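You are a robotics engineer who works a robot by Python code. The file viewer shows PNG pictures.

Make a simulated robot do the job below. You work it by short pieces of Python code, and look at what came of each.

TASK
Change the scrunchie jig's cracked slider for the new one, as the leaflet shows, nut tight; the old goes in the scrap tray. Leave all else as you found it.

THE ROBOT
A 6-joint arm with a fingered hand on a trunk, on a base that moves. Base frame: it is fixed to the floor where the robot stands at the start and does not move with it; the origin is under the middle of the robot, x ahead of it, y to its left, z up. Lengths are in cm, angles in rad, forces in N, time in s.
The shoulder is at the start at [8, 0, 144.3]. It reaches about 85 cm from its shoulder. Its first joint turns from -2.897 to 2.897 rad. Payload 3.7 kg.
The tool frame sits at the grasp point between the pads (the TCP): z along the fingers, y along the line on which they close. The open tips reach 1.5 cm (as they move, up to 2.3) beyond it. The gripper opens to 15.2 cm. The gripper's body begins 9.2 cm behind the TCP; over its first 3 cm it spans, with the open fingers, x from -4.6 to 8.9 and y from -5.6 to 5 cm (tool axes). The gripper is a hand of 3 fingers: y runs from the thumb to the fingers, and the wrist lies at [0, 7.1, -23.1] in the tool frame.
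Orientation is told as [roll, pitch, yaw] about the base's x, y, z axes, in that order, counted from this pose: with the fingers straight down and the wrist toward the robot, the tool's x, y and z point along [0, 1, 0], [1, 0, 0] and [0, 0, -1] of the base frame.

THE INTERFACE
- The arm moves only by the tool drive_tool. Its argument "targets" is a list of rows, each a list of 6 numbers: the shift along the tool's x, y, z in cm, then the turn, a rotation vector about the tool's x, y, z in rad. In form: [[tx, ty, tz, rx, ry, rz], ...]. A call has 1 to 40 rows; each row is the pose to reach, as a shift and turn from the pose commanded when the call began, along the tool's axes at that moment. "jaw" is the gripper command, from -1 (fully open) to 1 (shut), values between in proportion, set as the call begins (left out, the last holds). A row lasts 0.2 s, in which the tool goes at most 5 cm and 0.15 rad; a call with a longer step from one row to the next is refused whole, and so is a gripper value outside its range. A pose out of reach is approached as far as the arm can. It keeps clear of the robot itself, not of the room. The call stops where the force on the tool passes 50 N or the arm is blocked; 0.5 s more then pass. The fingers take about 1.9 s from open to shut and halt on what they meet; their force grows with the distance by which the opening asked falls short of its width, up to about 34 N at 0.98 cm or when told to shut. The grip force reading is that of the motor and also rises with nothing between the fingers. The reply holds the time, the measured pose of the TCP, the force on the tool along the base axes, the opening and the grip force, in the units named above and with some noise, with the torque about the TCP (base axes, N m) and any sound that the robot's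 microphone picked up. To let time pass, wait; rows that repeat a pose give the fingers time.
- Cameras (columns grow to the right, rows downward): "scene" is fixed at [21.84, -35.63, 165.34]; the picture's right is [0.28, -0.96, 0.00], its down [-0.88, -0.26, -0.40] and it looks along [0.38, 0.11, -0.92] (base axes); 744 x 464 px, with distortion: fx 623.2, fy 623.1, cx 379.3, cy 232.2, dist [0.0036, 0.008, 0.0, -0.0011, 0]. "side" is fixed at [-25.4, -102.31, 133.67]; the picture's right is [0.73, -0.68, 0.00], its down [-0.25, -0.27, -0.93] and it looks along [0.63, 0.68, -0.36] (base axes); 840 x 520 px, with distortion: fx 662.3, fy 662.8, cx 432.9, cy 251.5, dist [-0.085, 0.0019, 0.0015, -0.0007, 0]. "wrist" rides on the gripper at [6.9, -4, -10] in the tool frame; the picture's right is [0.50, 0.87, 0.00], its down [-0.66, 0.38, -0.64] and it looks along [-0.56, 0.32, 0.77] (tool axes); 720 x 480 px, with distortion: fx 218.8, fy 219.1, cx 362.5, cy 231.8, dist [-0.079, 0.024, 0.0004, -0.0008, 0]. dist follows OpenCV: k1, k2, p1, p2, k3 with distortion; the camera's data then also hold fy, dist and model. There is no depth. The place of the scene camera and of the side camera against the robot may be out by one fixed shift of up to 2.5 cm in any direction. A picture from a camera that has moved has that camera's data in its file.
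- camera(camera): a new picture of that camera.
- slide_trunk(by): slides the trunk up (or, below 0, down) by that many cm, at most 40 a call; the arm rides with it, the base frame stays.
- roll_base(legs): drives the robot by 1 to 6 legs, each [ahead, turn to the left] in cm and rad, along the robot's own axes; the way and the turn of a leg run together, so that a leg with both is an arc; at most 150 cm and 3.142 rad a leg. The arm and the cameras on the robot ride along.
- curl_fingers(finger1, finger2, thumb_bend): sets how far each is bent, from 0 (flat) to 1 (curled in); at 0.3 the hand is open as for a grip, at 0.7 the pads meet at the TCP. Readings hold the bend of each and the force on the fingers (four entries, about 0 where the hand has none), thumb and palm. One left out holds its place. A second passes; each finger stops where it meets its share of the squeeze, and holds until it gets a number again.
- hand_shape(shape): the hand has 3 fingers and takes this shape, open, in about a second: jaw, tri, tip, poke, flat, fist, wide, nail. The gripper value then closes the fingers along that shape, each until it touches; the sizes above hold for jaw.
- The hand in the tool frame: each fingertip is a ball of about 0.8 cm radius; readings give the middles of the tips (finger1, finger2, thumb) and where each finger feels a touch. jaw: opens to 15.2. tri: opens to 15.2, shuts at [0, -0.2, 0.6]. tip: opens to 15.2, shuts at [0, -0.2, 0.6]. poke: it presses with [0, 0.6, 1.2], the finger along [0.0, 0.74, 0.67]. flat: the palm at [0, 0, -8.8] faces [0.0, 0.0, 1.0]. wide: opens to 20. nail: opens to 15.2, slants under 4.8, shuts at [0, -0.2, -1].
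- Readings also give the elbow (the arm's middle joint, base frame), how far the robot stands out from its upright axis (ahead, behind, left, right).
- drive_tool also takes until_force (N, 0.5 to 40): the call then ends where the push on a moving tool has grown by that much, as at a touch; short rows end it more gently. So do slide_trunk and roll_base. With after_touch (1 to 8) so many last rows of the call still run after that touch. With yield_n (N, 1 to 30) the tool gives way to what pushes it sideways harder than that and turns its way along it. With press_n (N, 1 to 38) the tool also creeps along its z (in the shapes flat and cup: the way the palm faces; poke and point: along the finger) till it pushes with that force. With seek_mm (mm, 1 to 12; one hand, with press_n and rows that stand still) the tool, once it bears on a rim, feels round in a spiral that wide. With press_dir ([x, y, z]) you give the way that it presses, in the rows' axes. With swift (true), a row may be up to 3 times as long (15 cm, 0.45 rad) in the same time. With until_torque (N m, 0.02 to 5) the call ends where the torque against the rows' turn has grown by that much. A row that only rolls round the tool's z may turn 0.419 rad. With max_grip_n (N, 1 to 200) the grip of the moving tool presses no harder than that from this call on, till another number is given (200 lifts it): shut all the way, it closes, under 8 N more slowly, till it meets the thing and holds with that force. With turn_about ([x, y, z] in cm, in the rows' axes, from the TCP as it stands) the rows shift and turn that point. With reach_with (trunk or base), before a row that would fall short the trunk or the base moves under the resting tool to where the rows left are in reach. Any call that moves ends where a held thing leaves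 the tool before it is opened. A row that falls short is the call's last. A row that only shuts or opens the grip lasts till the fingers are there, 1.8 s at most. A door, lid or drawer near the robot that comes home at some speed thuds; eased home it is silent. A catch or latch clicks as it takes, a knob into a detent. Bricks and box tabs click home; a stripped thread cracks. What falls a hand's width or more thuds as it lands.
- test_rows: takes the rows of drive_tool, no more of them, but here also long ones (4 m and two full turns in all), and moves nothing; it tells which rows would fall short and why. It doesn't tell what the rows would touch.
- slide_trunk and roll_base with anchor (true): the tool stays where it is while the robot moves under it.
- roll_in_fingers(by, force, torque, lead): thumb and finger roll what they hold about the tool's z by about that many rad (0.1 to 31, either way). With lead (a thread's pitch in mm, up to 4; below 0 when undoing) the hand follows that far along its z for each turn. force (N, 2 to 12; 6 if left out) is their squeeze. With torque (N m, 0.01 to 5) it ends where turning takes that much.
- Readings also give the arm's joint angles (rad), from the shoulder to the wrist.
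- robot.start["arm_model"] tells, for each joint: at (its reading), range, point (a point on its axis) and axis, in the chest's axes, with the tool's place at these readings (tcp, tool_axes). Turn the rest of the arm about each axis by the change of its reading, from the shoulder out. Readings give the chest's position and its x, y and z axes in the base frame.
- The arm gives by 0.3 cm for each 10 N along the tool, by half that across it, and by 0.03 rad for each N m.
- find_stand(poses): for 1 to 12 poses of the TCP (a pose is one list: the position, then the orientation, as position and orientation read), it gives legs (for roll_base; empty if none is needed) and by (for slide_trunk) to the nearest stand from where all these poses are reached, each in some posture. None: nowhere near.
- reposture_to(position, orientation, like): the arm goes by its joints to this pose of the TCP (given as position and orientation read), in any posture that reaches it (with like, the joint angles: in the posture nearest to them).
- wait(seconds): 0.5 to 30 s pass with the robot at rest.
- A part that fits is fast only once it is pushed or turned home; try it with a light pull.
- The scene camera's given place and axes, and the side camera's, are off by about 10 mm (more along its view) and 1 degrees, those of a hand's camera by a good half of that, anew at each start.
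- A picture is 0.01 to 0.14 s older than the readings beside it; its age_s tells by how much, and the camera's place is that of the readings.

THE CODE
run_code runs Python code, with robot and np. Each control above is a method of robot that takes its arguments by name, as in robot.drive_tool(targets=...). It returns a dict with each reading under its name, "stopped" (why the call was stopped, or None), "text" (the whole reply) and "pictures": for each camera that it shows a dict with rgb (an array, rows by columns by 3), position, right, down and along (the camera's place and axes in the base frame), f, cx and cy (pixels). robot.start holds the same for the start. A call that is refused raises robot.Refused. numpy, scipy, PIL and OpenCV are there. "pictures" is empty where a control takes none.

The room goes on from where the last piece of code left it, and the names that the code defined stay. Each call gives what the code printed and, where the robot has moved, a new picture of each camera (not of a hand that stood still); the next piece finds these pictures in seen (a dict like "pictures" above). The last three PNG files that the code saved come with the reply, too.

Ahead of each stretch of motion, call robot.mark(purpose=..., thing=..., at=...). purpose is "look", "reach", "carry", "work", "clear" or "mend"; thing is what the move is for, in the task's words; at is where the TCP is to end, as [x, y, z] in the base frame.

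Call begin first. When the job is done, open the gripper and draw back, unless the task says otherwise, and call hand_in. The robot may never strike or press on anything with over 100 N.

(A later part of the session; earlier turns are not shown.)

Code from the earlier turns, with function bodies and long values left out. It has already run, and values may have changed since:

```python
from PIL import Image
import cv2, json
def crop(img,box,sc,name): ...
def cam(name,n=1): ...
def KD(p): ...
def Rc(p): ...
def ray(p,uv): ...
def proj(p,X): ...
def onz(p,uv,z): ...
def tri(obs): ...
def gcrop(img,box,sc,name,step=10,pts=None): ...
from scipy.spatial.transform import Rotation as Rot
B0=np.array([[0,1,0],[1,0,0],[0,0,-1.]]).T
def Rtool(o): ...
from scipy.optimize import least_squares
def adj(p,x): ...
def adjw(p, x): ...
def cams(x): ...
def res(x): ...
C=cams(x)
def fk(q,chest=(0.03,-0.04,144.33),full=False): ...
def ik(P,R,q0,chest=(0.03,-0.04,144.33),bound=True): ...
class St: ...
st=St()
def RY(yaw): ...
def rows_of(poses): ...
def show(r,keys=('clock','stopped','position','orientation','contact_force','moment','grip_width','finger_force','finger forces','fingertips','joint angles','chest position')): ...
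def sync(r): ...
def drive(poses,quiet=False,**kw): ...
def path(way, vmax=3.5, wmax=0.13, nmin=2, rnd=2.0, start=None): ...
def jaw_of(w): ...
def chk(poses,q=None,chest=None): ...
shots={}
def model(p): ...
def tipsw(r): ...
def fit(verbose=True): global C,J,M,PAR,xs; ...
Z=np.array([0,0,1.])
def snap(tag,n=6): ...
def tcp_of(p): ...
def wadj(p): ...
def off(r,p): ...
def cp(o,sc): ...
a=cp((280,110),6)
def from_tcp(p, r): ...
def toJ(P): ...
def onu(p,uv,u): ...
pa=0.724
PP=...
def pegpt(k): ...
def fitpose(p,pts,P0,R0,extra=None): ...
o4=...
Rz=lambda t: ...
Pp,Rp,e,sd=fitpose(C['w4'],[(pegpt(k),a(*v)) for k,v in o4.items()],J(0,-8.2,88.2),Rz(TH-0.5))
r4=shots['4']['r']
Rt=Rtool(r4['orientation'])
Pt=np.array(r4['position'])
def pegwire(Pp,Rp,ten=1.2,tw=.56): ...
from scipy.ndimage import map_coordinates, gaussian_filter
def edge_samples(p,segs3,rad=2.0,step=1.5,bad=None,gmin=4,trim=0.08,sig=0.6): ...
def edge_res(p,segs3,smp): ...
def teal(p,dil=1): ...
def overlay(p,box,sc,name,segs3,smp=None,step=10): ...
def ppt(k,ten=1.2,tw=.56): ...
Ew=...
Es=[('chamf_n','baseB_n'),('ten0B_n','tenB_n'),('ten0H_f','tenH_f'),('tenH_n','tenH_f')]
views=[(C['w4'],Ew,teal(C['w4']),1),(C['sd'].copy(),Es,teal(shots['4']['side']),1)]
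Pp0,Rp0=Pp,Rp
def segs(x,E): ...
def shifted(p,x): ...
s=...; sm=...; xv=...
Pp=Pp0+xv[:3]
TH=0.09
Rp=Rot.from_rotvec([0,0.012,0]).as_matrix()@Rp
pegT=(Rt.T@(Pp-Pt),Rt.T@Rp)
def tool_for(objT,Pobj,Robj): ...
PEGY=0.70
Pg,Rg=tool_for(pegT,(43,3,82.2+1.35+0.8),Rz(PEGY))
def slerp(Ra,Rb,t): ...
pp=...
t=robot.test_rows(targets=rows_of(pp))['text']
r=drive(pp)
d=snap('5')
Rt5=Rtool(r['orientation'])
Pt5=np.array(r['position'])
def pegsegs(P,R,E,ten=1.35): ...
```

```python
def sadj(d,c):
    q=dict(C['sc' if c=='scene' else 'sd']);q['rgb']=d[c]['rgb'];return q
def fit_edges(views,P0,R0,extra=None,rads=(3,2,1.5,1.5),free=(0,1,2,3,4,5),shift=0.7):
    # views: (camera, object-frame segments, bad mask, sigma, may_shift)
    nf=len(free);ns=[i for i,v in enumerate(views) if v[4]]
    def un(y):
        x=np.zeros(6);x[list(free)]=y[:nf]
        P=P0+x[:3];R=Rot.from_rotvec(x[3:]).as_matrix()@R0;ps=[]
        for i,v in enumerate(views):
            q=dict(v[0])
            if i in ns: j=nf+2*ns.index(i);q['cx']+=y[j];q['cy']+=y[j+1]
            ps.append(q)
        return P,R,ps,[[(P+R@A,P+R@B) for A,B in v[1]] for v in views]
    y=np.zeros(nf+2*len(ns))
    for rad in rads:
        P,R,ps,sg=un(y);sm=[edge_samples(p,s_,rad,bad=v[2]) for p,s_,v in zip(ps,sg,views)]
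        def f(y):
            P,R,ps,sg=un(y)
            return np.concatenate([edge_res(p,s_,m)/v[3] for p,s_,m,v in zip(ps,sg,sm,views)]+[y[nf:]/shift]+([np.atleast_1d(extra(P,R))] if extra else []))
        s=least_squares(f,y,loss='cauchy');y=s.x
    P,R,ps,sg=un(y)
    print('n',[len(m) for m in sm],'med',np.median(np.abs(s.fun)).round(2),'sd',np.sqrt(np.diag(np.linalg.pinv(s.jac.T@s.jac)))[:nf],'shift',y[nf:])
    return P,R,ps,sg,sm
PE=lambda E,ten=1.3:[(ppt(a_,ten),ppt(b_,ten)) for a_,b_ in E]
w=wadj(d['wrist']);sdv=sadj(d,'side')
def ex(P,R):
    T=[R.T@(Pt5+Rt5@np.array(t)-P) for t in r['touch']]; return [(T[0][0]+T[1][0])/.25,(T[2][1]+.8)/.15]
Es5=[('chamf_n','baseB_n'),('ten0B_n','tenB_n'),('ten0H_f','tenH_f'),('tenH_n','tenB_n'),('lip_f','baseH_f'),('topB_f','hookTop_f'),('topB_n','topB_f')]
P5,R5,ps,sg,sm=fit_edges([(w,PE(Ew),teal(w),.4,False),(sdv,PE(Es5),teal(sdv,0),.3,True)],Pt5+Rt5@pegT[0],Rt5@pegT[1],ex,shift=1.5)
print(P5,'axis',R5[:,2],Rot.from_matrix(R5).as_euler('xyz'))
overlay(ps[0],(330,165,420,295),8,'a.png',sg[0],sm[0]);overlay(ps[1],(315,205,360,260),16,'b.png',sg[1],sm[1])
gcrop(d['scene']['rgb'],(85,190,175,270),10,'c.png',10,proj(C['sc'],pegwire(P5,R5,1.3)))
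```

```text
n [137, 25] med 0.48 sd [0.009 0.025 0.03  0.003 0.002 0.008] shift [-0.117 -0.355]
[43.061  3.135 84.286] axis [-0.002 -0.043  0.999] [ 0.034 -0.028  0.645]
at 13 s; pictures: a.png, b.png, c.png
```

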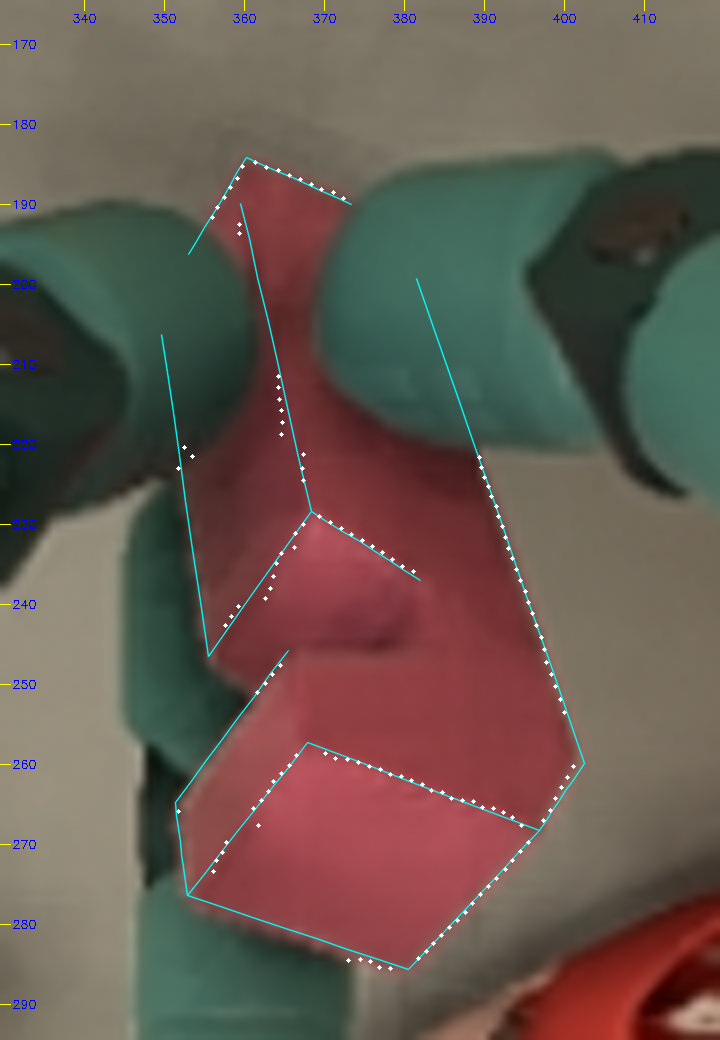

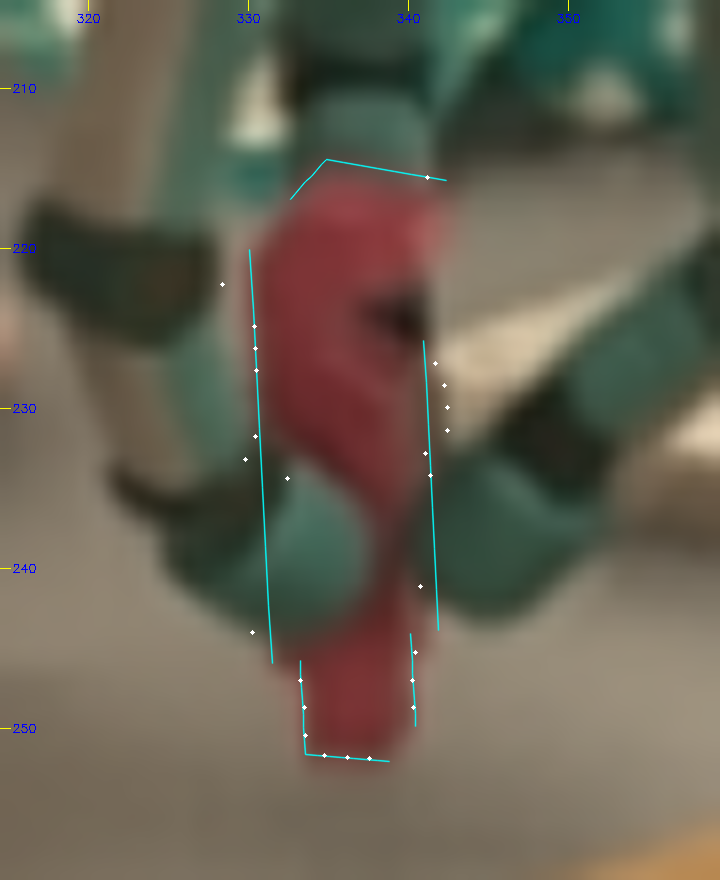

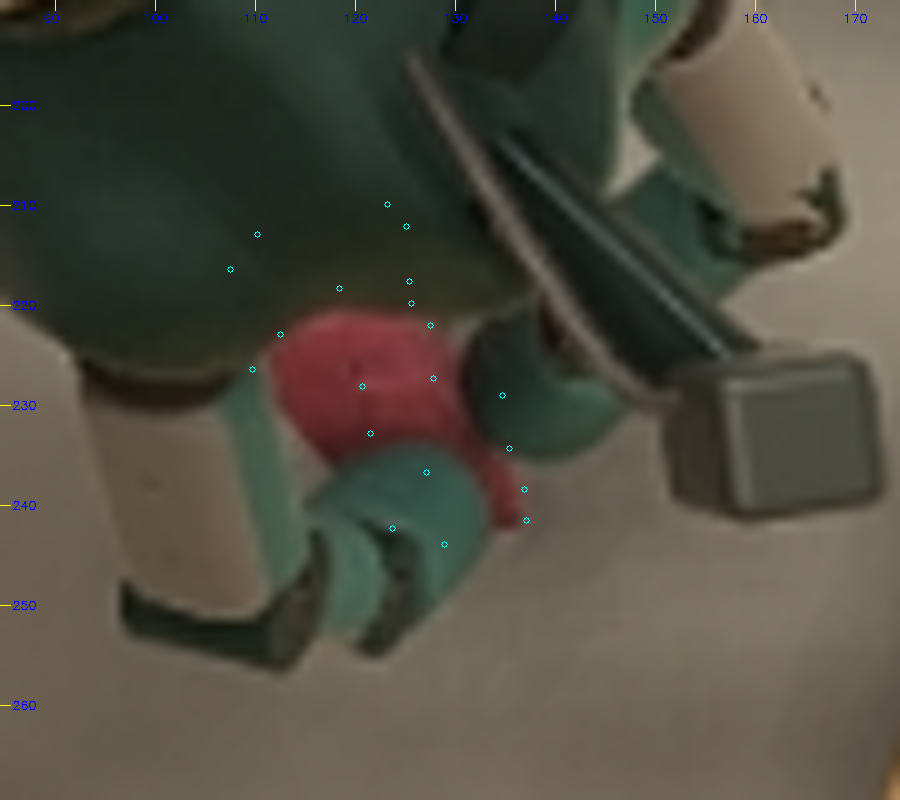

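```python
Rc_=Rot.from_rotvec([-0.035,0,0]).as_matrix()
print(Rc_@R5[:,2])
P0=st.P.copy();R1=Rc_@st.R
ps_=[(P0-0.15*Z,slerp(st.R,R1,.5)),(P0-0.3*Z,R1)]+[(P0-z*Z,R1) for z in np.arange(0.42,1.5,0.1)]
r=drive(ps_,until_force=2.5)
d=snap('6')
w=wadj(d['wrist']);sdv=sadj(d,'side');Rt6=Rtool(r['orientation']);Pt6=np.array(r['position'])
pegT=(Rt5.T@(P5-Pt5),Rt5.T@R5)
def ex(P,R):
    T=[R.T@(Pt6+Rt6@np.array(t)-P) for t in r['touch']]; return [(T[0][0]+T[1][0])/.25,(T[2][1]+.8)/.15]
P6,R6,ps,sg,sm=fit_edges([(w,PE(Ew),teal(w),.4,False),(sdv,PE(Es5),teal(sdv,0),.3,True)],Pt6+Rt6@pegT[0],Rt6@pegT[1],ex,shift=1.5)
print(P6,'axis',R6[:,2],Rot.from_matrix(R6).as_euler('xyz'))
overlay(ps[0],(330,165,420,295),8,'a.png',sg[0],sm[0]);overlay(ps[1],(315,205,360,265),16,'b.png',sg[1],sm[1])
```

```text
[-0.002 -0.008  1.   ]
clock=16.4; stopped=None; position=[43.4, 2.46, 85.47]; orientation=[0.032, -0.12, 2.196]; contact_force=[0.9, -0.2, 0.7]; moment=[0.03, 0.01, -0.01]; grip_width=1.6; finger_force=16.0; finger forces=[16.4, 16.7, 0.1, 0.1, 2.1, 0.0]; fingertips=[[1.23, 0.83, 0.39], [-1.29, 0.8, 0.35], [0.02, -0.93, 0.37]]; joint angles=[-0.188, 0.124, 0.0, 1.517, -0.538, -1.421, -1.998]; chest position=[0.03, -0.02, 144.34]
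  >> ['touch: [[0.82, 0.78, 0.35], [-0.77, 0.72, 0.5], [-0.03, -0.25, 0.48]]', "joints allow a turn about the tool's z of: [1.047, -0.873]"]
n [151, 26] med 0.55 sd [0.009 0.022 0.027 0.003 0.002 0.007] shift [0.36  0.636]
[42.844  2.889 83.165] axis [-0.024  0.002  1.   ] [-0.016 -0.018  0.623]
at 16 s; pictures: scene, wrist, side, a.png, b.png
```

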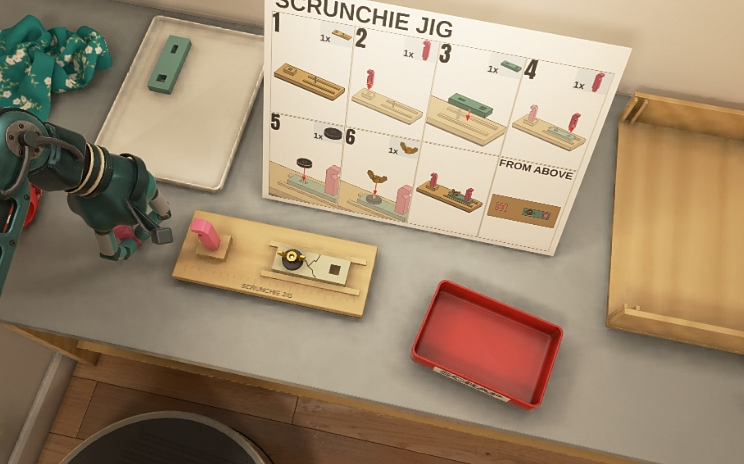

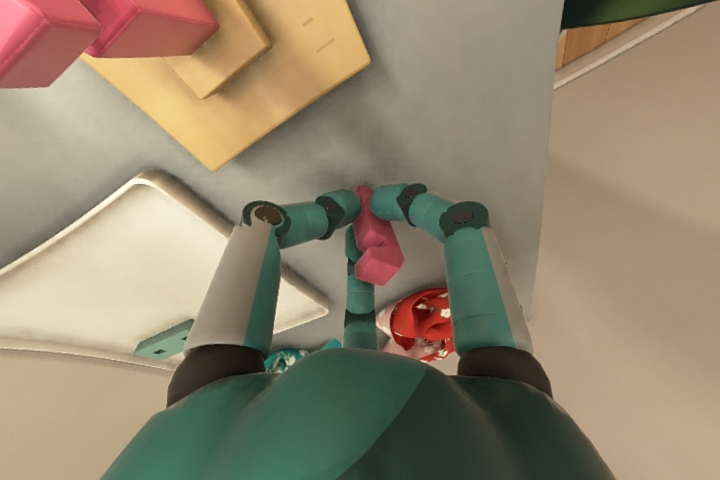

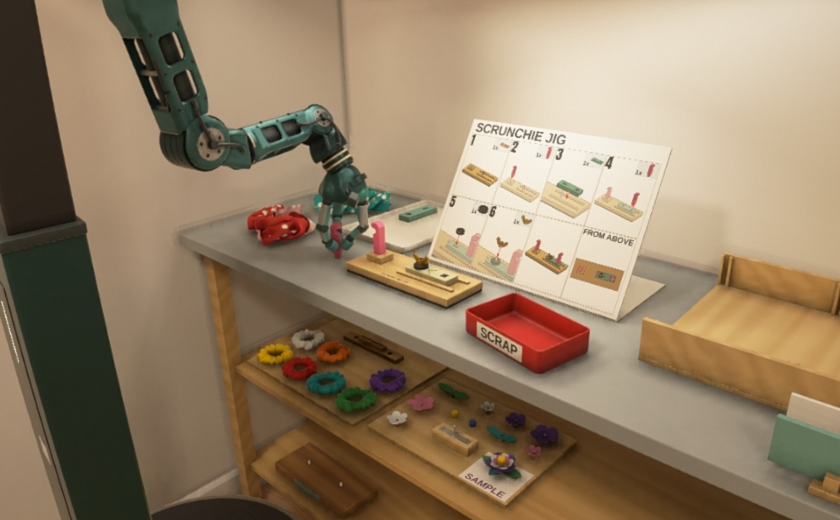

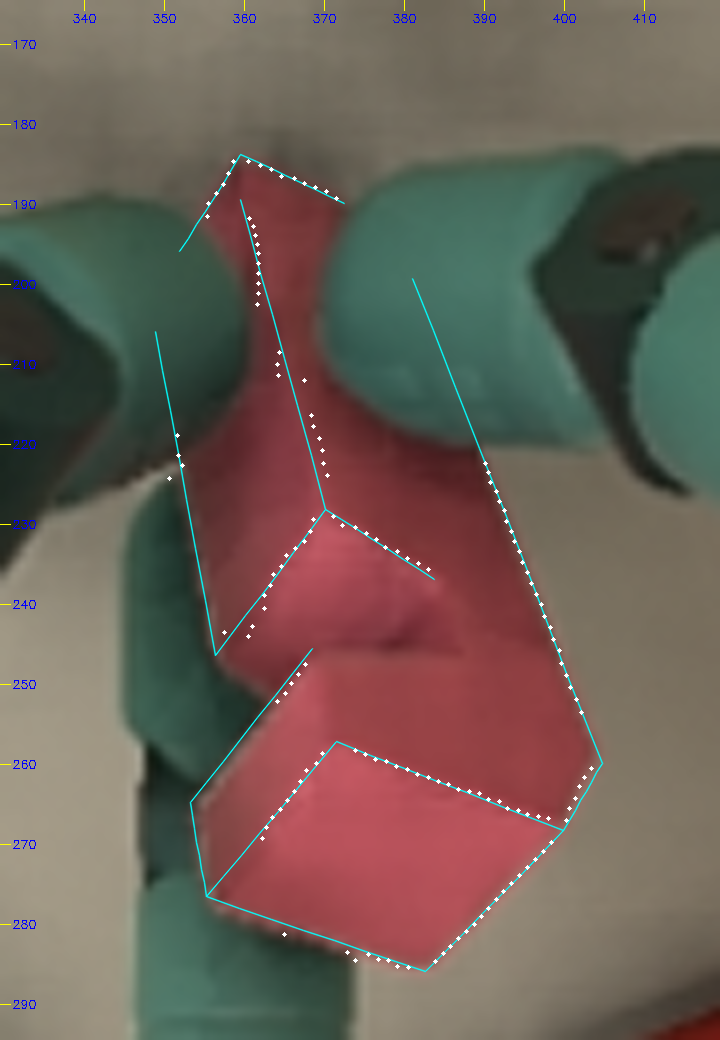

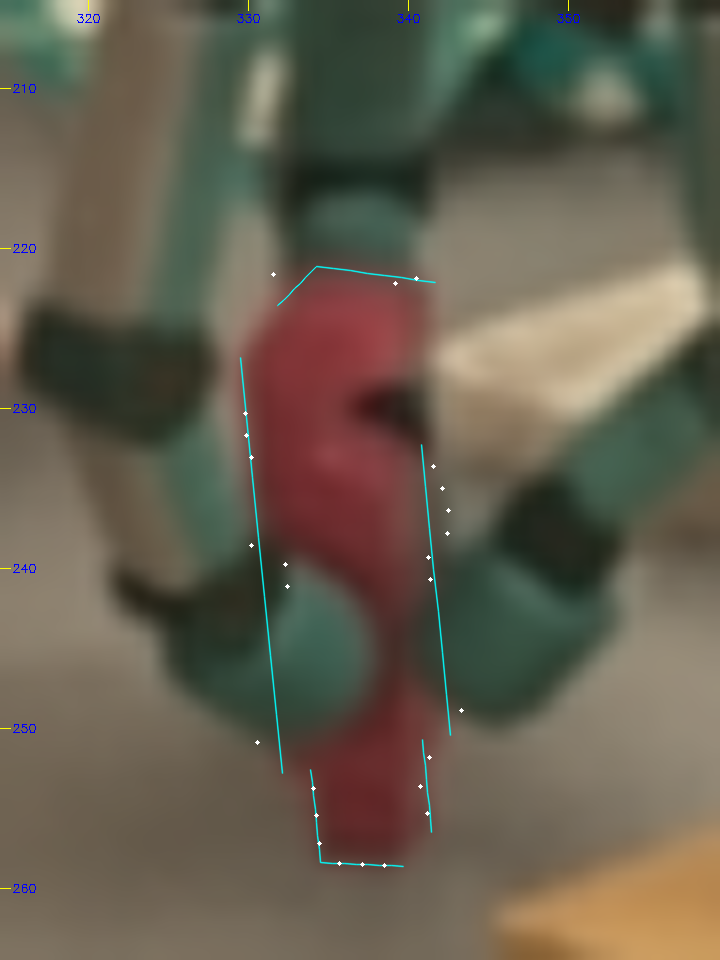

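```python
P0=st.P.copy()
r=drive([(P0-z*Z,st.R) for z in (0.06,0.12,0.18,0.24,0.30,0.36,0.36,0.36)],until_force=2.0)
d=snap('7')
w=wadj(d['wrist']);sdv=sadj(d,'side');pegT=(Rt6.T@(P6-Pt6),Rt6.T@R6);Rt6=Rtool(r['orientation']);Pt6=np.array(r['position'])
P6,R6,ps,sg,sm=fit_edges([(w,PE(Ew),teal(w),.4,False),(sdv,PE(Es5),teal(sdv,0),.3,True)],Pt6+Rt6@pegT[0],Rt6@pegT[1],ex,shift=1.5)
print(P6,'axis',R6[:,2],Rot.from_matrix(R6).as_euler('xyz'))
overlay(ps[0],(330,165,420,295),8,'a.png',sg[0],sm[0]);overlay(ps[1],(315,205,360,265),16,'b.png',sg[1],sm[1])
```

```text
clock=17.3; stopped=stopped in row 2: the force on the tool changed by as much as was asked; the commanded pose now lies on the row's line, as far along as the tool got; position=[43.41, 2.45, 85.46]; orientation=[0.032, -0.12, 2.196]; contact_force=[-0.7, -0.2, -0.3]; moment=[0.02, 0.0, -0.01]; grip_width=1.73; finger_force=16.1; finger forces=[16.7, 16.7, 0.0, 0.0, 1.7, 0.1]; fingertips=[[1.23, 0.83, 0.39], [-1.29, 0.8, 0.35], [0.02, -0.93, 0.37]]; joint angles=[-0.188, 0.126, 0.0, 1.515, -0.536, -1.421, -1.998]; chest position=[0.02, -0.02, 144.33]
  >> ['touch: [[0.84, 0.82, 0.48], [-0.79, 0.66, 0.5], [-0.03, -0.19, 0.49]]', "joints allow a turn about the tool's z of: [1.047, -0.873]", "stopped in row 2: the force on the tool changed by as much as was asked; the commanded pose now lies on the row's line, as far along as the tool got"]
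n [147, 25] med 0.61 sd [0.009 0.023 0.027 0.003 0.002 0.007] shift [0.341 0.601]
[42.819  2.89  83.185] axis [-0.012 -0.012  1.   ] [ 0.003 -0.017  0.616]
at 17 s; pictures: scene, wrist, side, a.png, b.png
```

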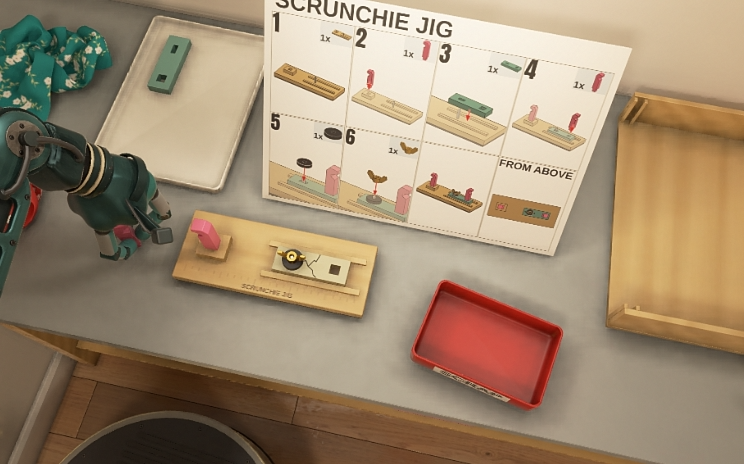

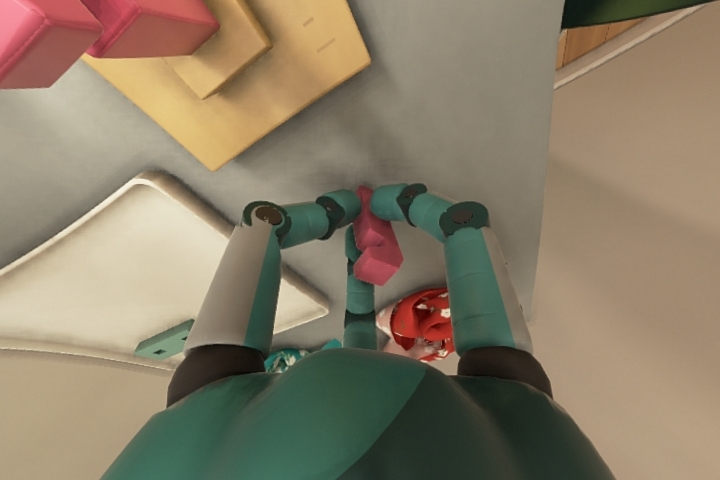

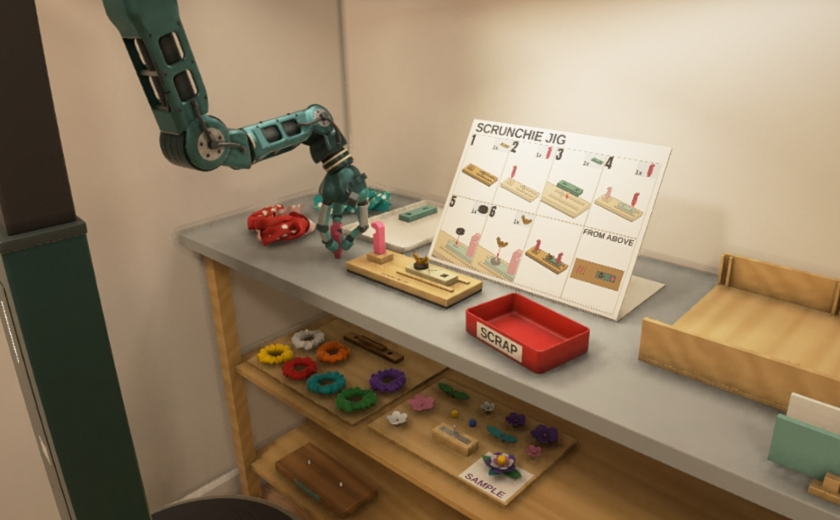

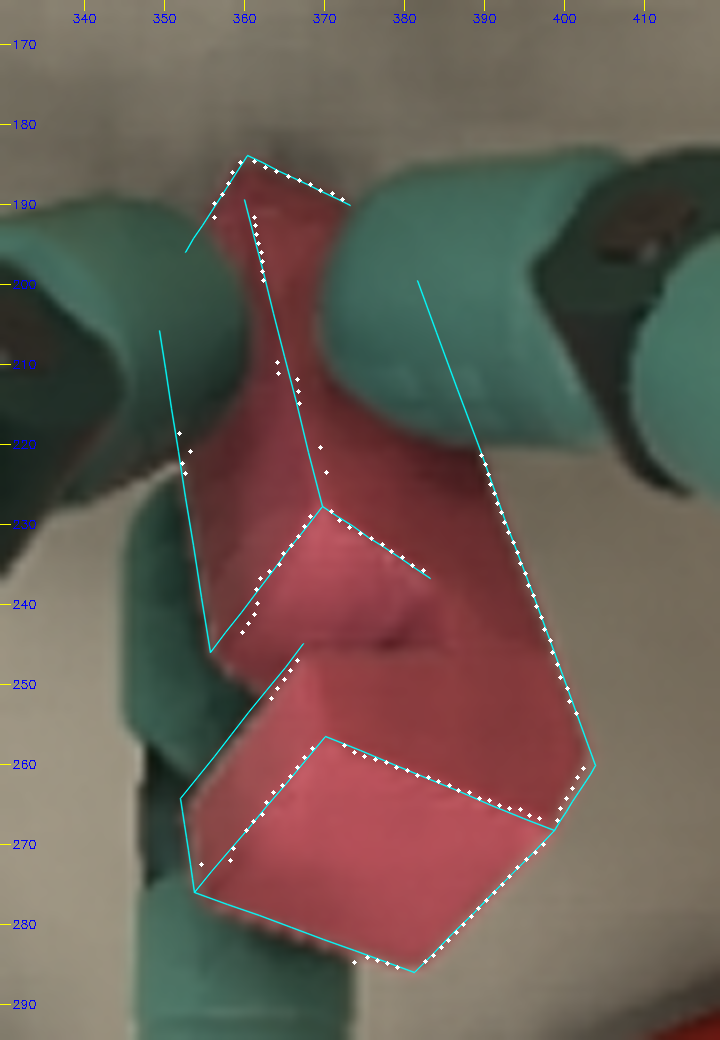

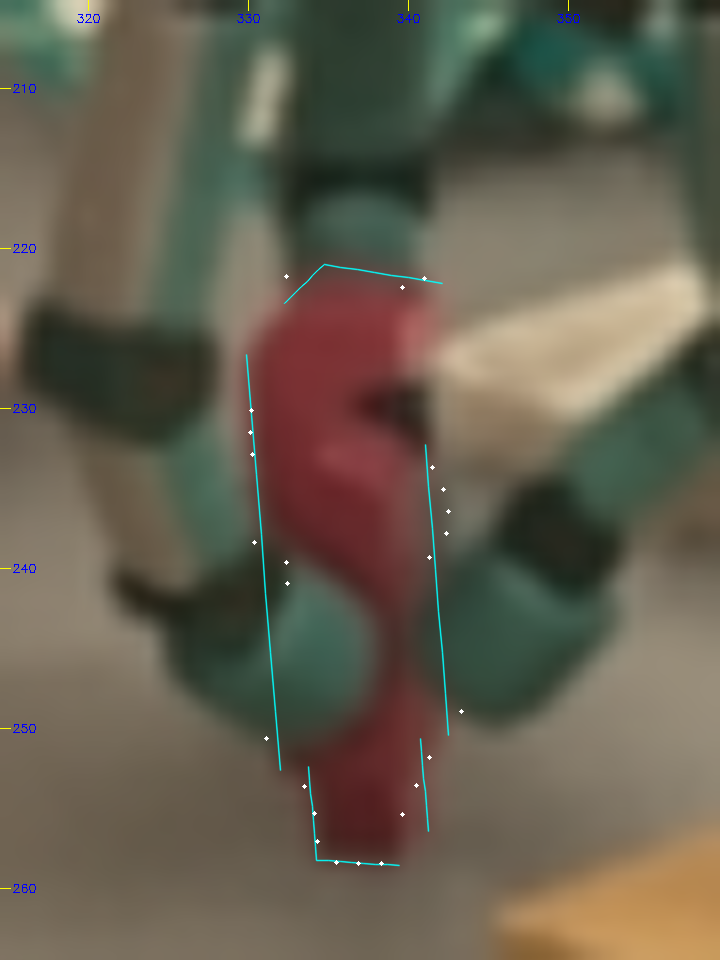

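```python
r=drive([(st.P,st.R)]*5,press_n=2,press_dir=list(map(float,st.R.T@(-Z))))
d=snap('8')
w=wadj(d['wrist']);sdv=sadj(d,'side');pegT=(Rt6.T@(P6-Pt6),Rt6.T@R6);Rt6=Rtool(r['orientation']);Pt6=np.array(r['position'])
P6,R6,ps,sg,sm=fit_edges([(w,PE(Ew),teal(w),.4,False),(sdv,PE(Es5),teal(sdv,0),.3,True)],Pt6+Rt6@pegT[0],Rt6@pegT[1],ex,shift=1.5)
print(P6,'axis',R6[:,2],Rot.from_matrix(R6).as_euler('xyz'))
overlay(ps[0],(330,165,420,295),8,'a.png',sg[0],sm[0]);overlay(ps[1],(315,205,360,265),16,'b.png',sg[1],sm[1])
```

```text
clock=18.8; stopped=None; position=[43.41, 2.46, 85.46]; orientation=[0.032, -0.12, 2.196]; contact_force=[-0.1, 0.0, 1.2]; moment=[0.03, 0.03, -0.02]; grip_width=1.73; finger_force=16.0; finger forces=[16.7, 16.7, 0.0, 0.1, 1.5, 0.0]; fingertips=[[1.23, 0.83, 0.39], [-1.29, 0.8, 0.35], [0.02, -0.93, 0.37]]; joint angles=[-0.188, 0.126, 0.0, 1.517, -0.536, -1.421, -1.998]; chest position=[0.03, -0.01, 144.33]
  >> ['mean force: [-0.12, 0.16, 1.34]', 'touch: [[0.8, 0.8, 0.37], [-0.74, 0.74, 0.41], [0.05, -0.27, 0.57]]', "joints allow a turn about the tool's z of: [1.047, -0.873]"]
n [139, 27] med 0.6 sd [0.01  0.026 0.034 0.004 0.002 0.008] shift [0.325 0.455]
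[42.835  2.911 83.147] axis [-0.014 -0.007  1.   ] [-0.003 -0.015  0.628]
at 19 s; pictures: scene, wrist, side, a.png, b.png
```

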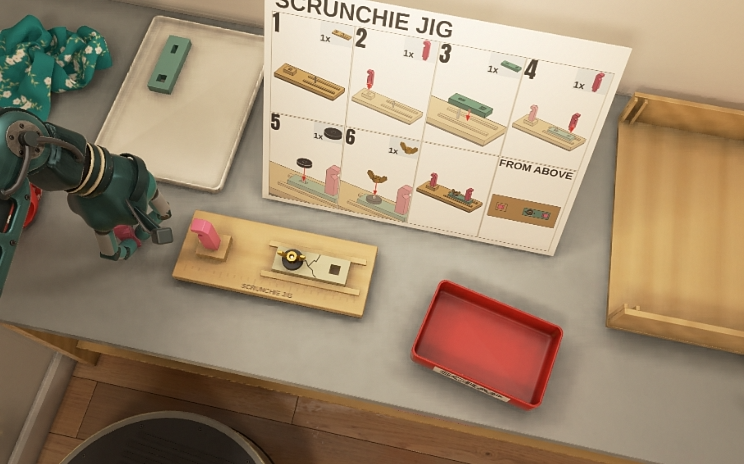

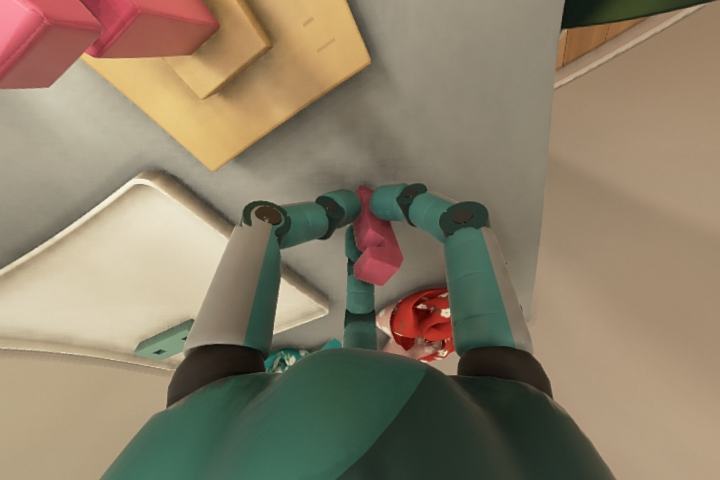

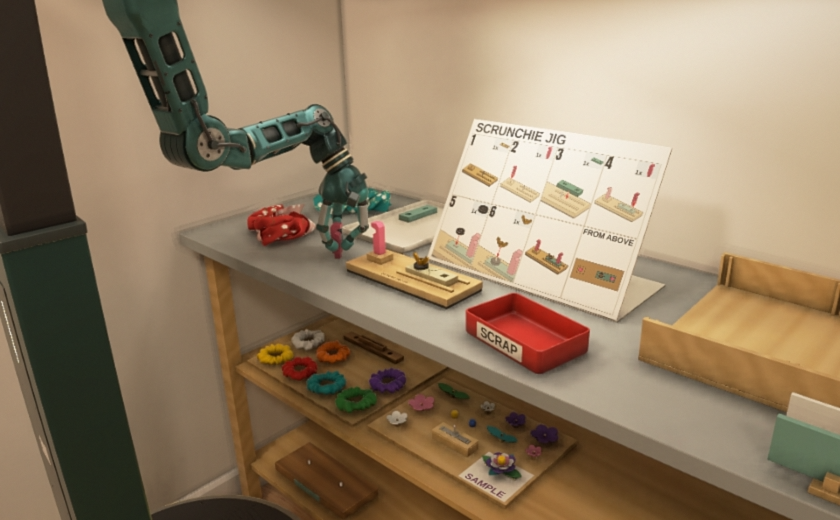

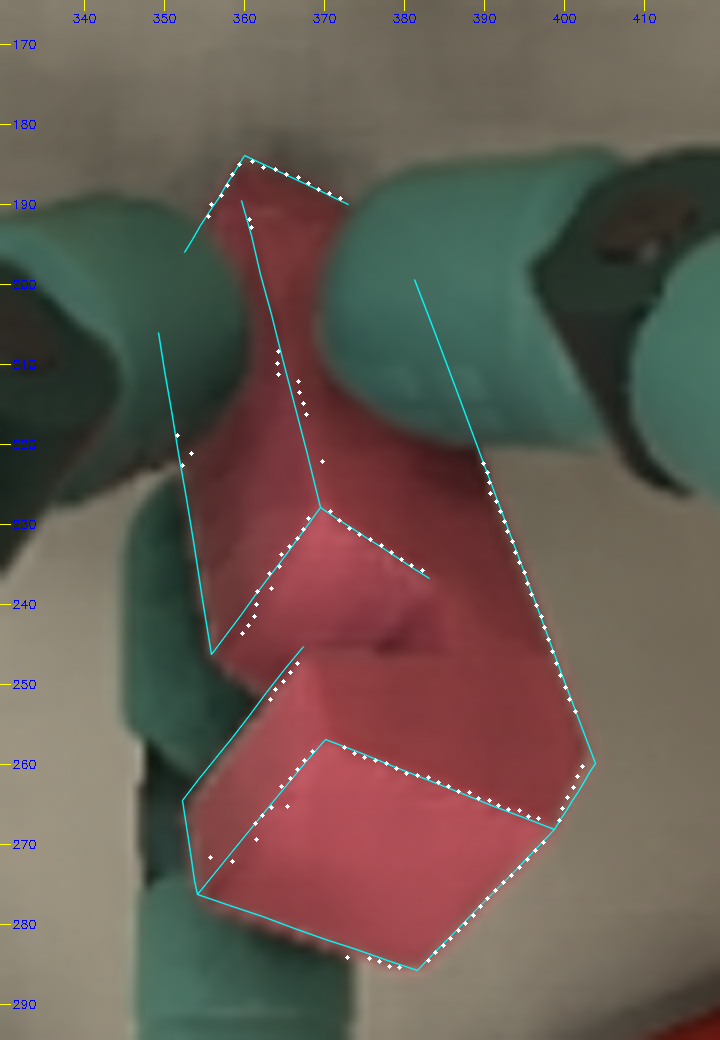

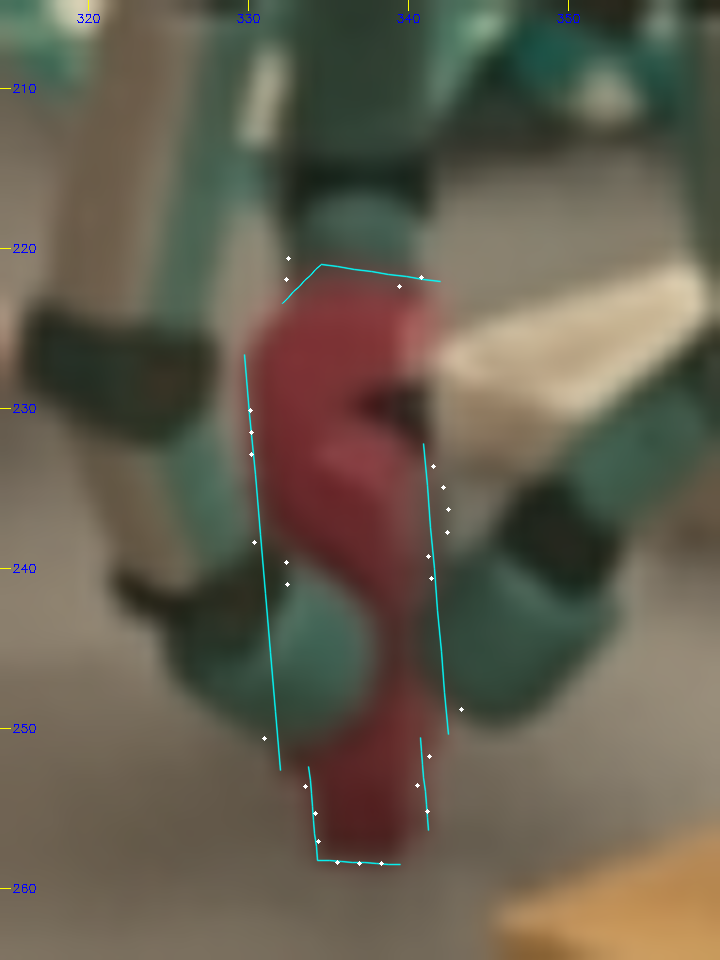

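```python
robot.mark(purpose='clear',thing="hook peg",at=(st.P+7.5*Z).round(2).tolist())
r=drive([(st.P,st.R)],jaw=jaw_of(4.6))
d=snap('9')
gcrop(d['wrist']['rgb'],(300,150,450,310),6,'a.png');gcrop(d['side']['rgb'],(300,200,380,275),11,'b.png')
```

```text
clock=20.3; stopped=None; position=[43.41, 2.45, 85.43]; orientation=[0.033, -0.12, 2.196]; contact_force=[0.3, 0.3, 0.2]; moment=[0.01, -0.03, 0.01]; grip_width=4.68; finger_force=0.1; finger forces=[0.1, 0.0, 0.0, 0.1, 0.0, 0.0]; fingertips=[[2.71, 1.58, 0.65], [-2.75, 1.62, 0.65], [-0.06, -3.15, 0.61]]; joint angles=[-0.188, 0.126, 0.0, 1.515, -0.536, -1.421, -1.998]; chest position=[0.04, -0.02, 144.33]
  >> ['mean force: [0.05, 0.19, 0.68]', "joints allow a turn about the tool's z of: [1.047, -0.873]"]
at 22 s; pictures: scene, wrist, side, a.png, b.png
```

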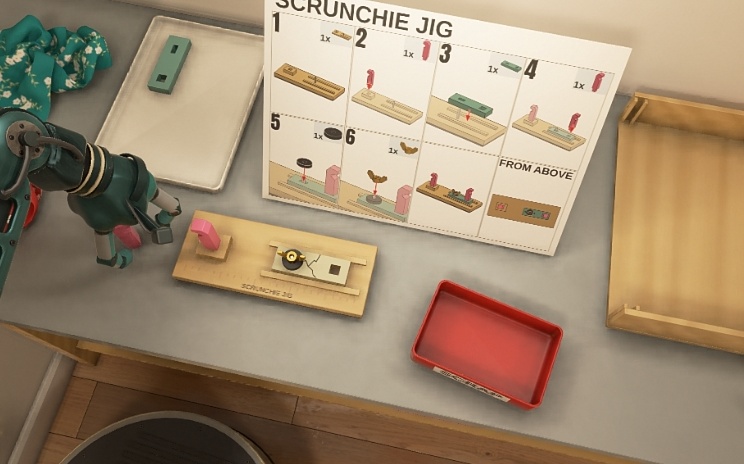

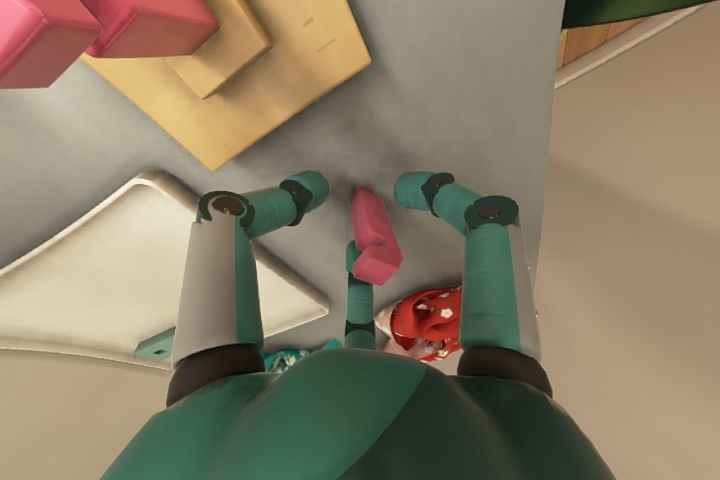

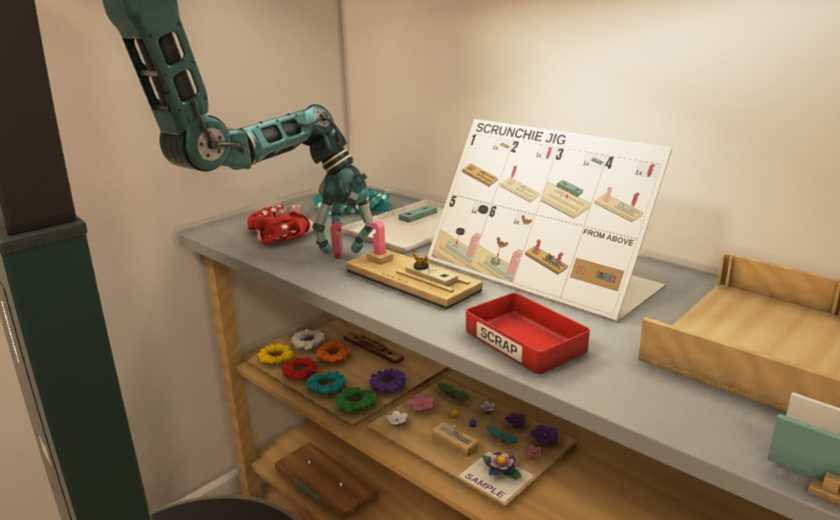

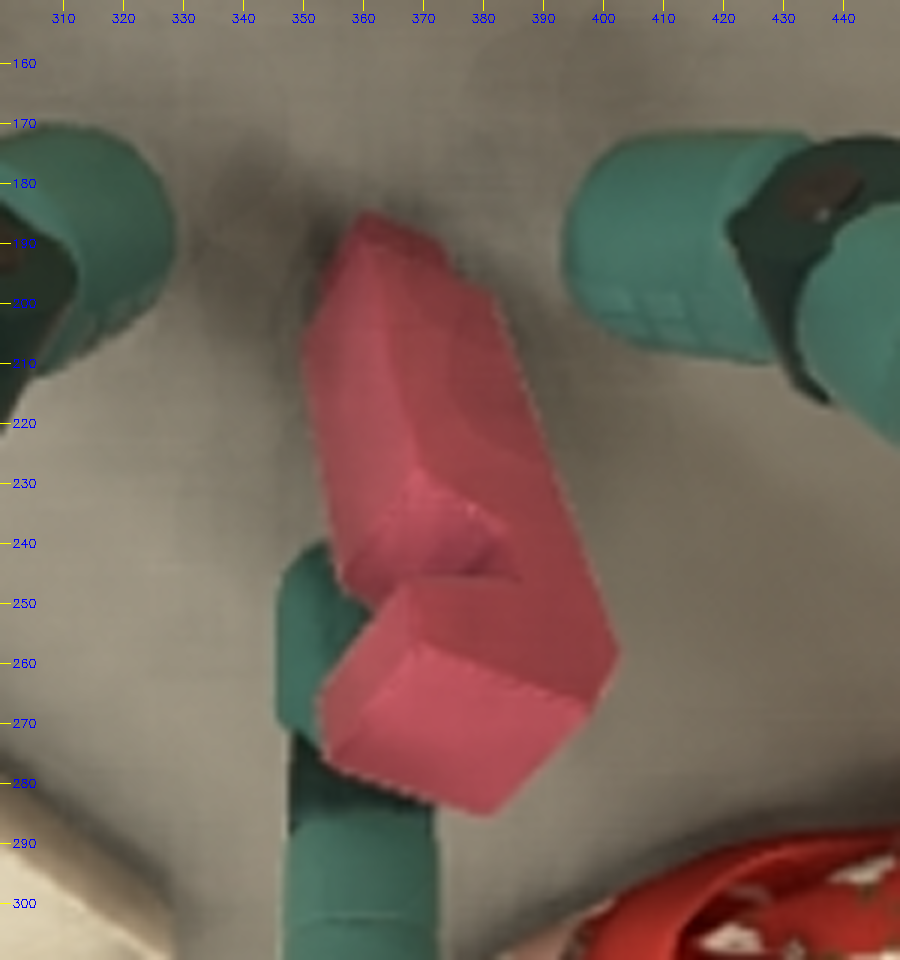

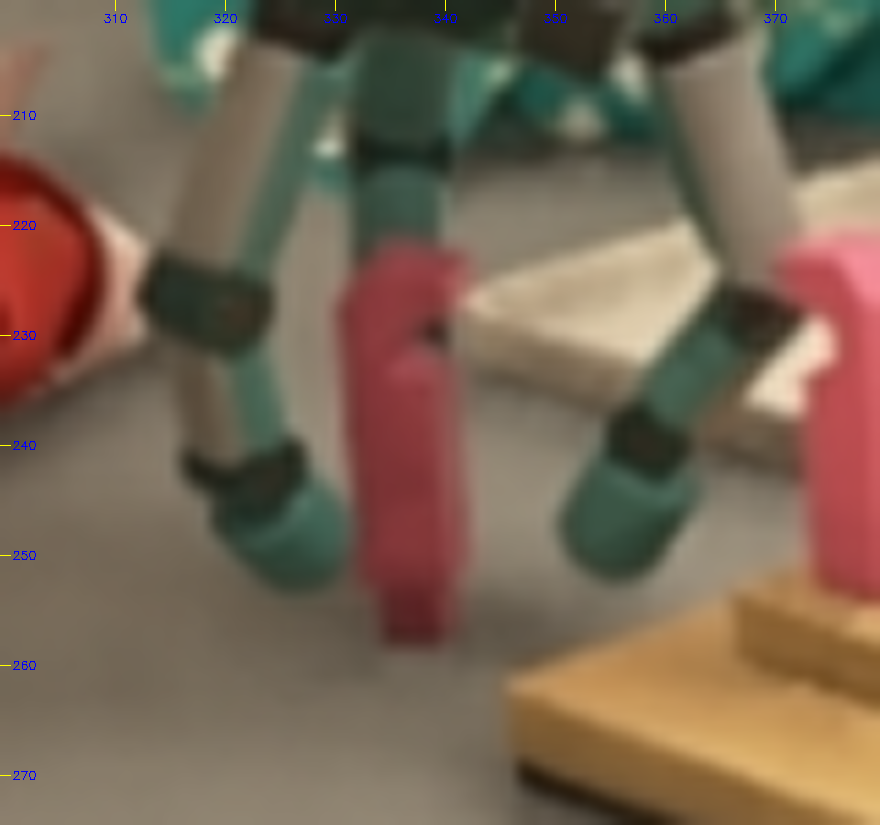

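```python
w=wadj(d['wrist']);sdv=sadj(d,'side')
Ew9=Ew+[('baseH_n','baseB_n')]
P9,R9,ps,sg,sm=fit_edges([(w,PE(Ew9),teal(w),.4,False),(sdv,PE(Es5),teal(sdv,0),.3,True)],P6,Rz(.63),None,free=(0,1,2,5),shift=1.5)
print('standing peg',P9,Rot.from_matrix(R9).as_euler('xyz')); PEGS=(P9,R9)
YA=TH+np.pi/3
STUD=J(0,PAR['tv'],0)
Hn=STUD+90.5*Z
robot.mark(purpose='reach',thing="wing nut",at=(STUD+87.3*Z).round(2).tolist())
pp=path([(st.P+[0,0,6.5],st.R),((43.6,-1,94.8),slerp(st.R,RY(YA),.2)),(STUD+[-.3,2.5,94.8],slerp(st.R,RY(YA),.9)),(Hn,RY(YA))],vmax=3.0,wmax=.11,rnd=1.5)
t=robot.test_rows(targets=rows_of(pp))['text'];print(t,len(pp)); assert 'every row' in t
r=drive(pp+[pp[-1]])
d=snap('10')
gcrop(d['wrist']['rgb'],(310,140,420,230),12,'a.png',5,proj(wadj(d['wrist']),list(M.values())));gcrop(shots['9']['side']['rgb'],(400,240,445,280),24,'b.png',5)
gcrop(shots['9']['scene']['rgb'],(270,238,315,278),24,'c.png',5)
```

```text
n [216, 37] med 0.89 sd [0.005 0.022 0.021 0.007] shift [0.279 0.412]
standing peg [42.789  2.864 83.111] [0.    0.    0.617]
every row is in reach
fingertips at the last pose, as now bent (base frame): [[44.2, -16.7, 89.8], [49.1, -19.0, 89.9], [44.7, -22.1, 89.8]] 15
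clock=24.9; stopped=None; position=[45.93, -19.47, 90.54]; orientation=[0.002, -0.003, 1.132]; contact_force=[-0.4, -0.7, -1.0]; moment=[0.0, 0.04, 0.01]; grip_width=4.72; finger_force=0.1; finger forces=[0.1, 0.0, 0.0, 0.1, 0.1, 0.0]; fingertips=[[2.71, 1.58, 0.65], [-2.75, 1.62, 0.65], [-0.06, -3.15, 0.61]]; joint angles=[0.307, 0.405, 0.0, 1.271, -0.702, -1.737, -1.539]; chest position=[0.04, -0.04, 144.34]
  >> ["joints allow a turn about the tool's z of: [0.524, -1.396]"]
at 25 s; pictures: scene, wrist, side, a.png, b.png, c.png
```

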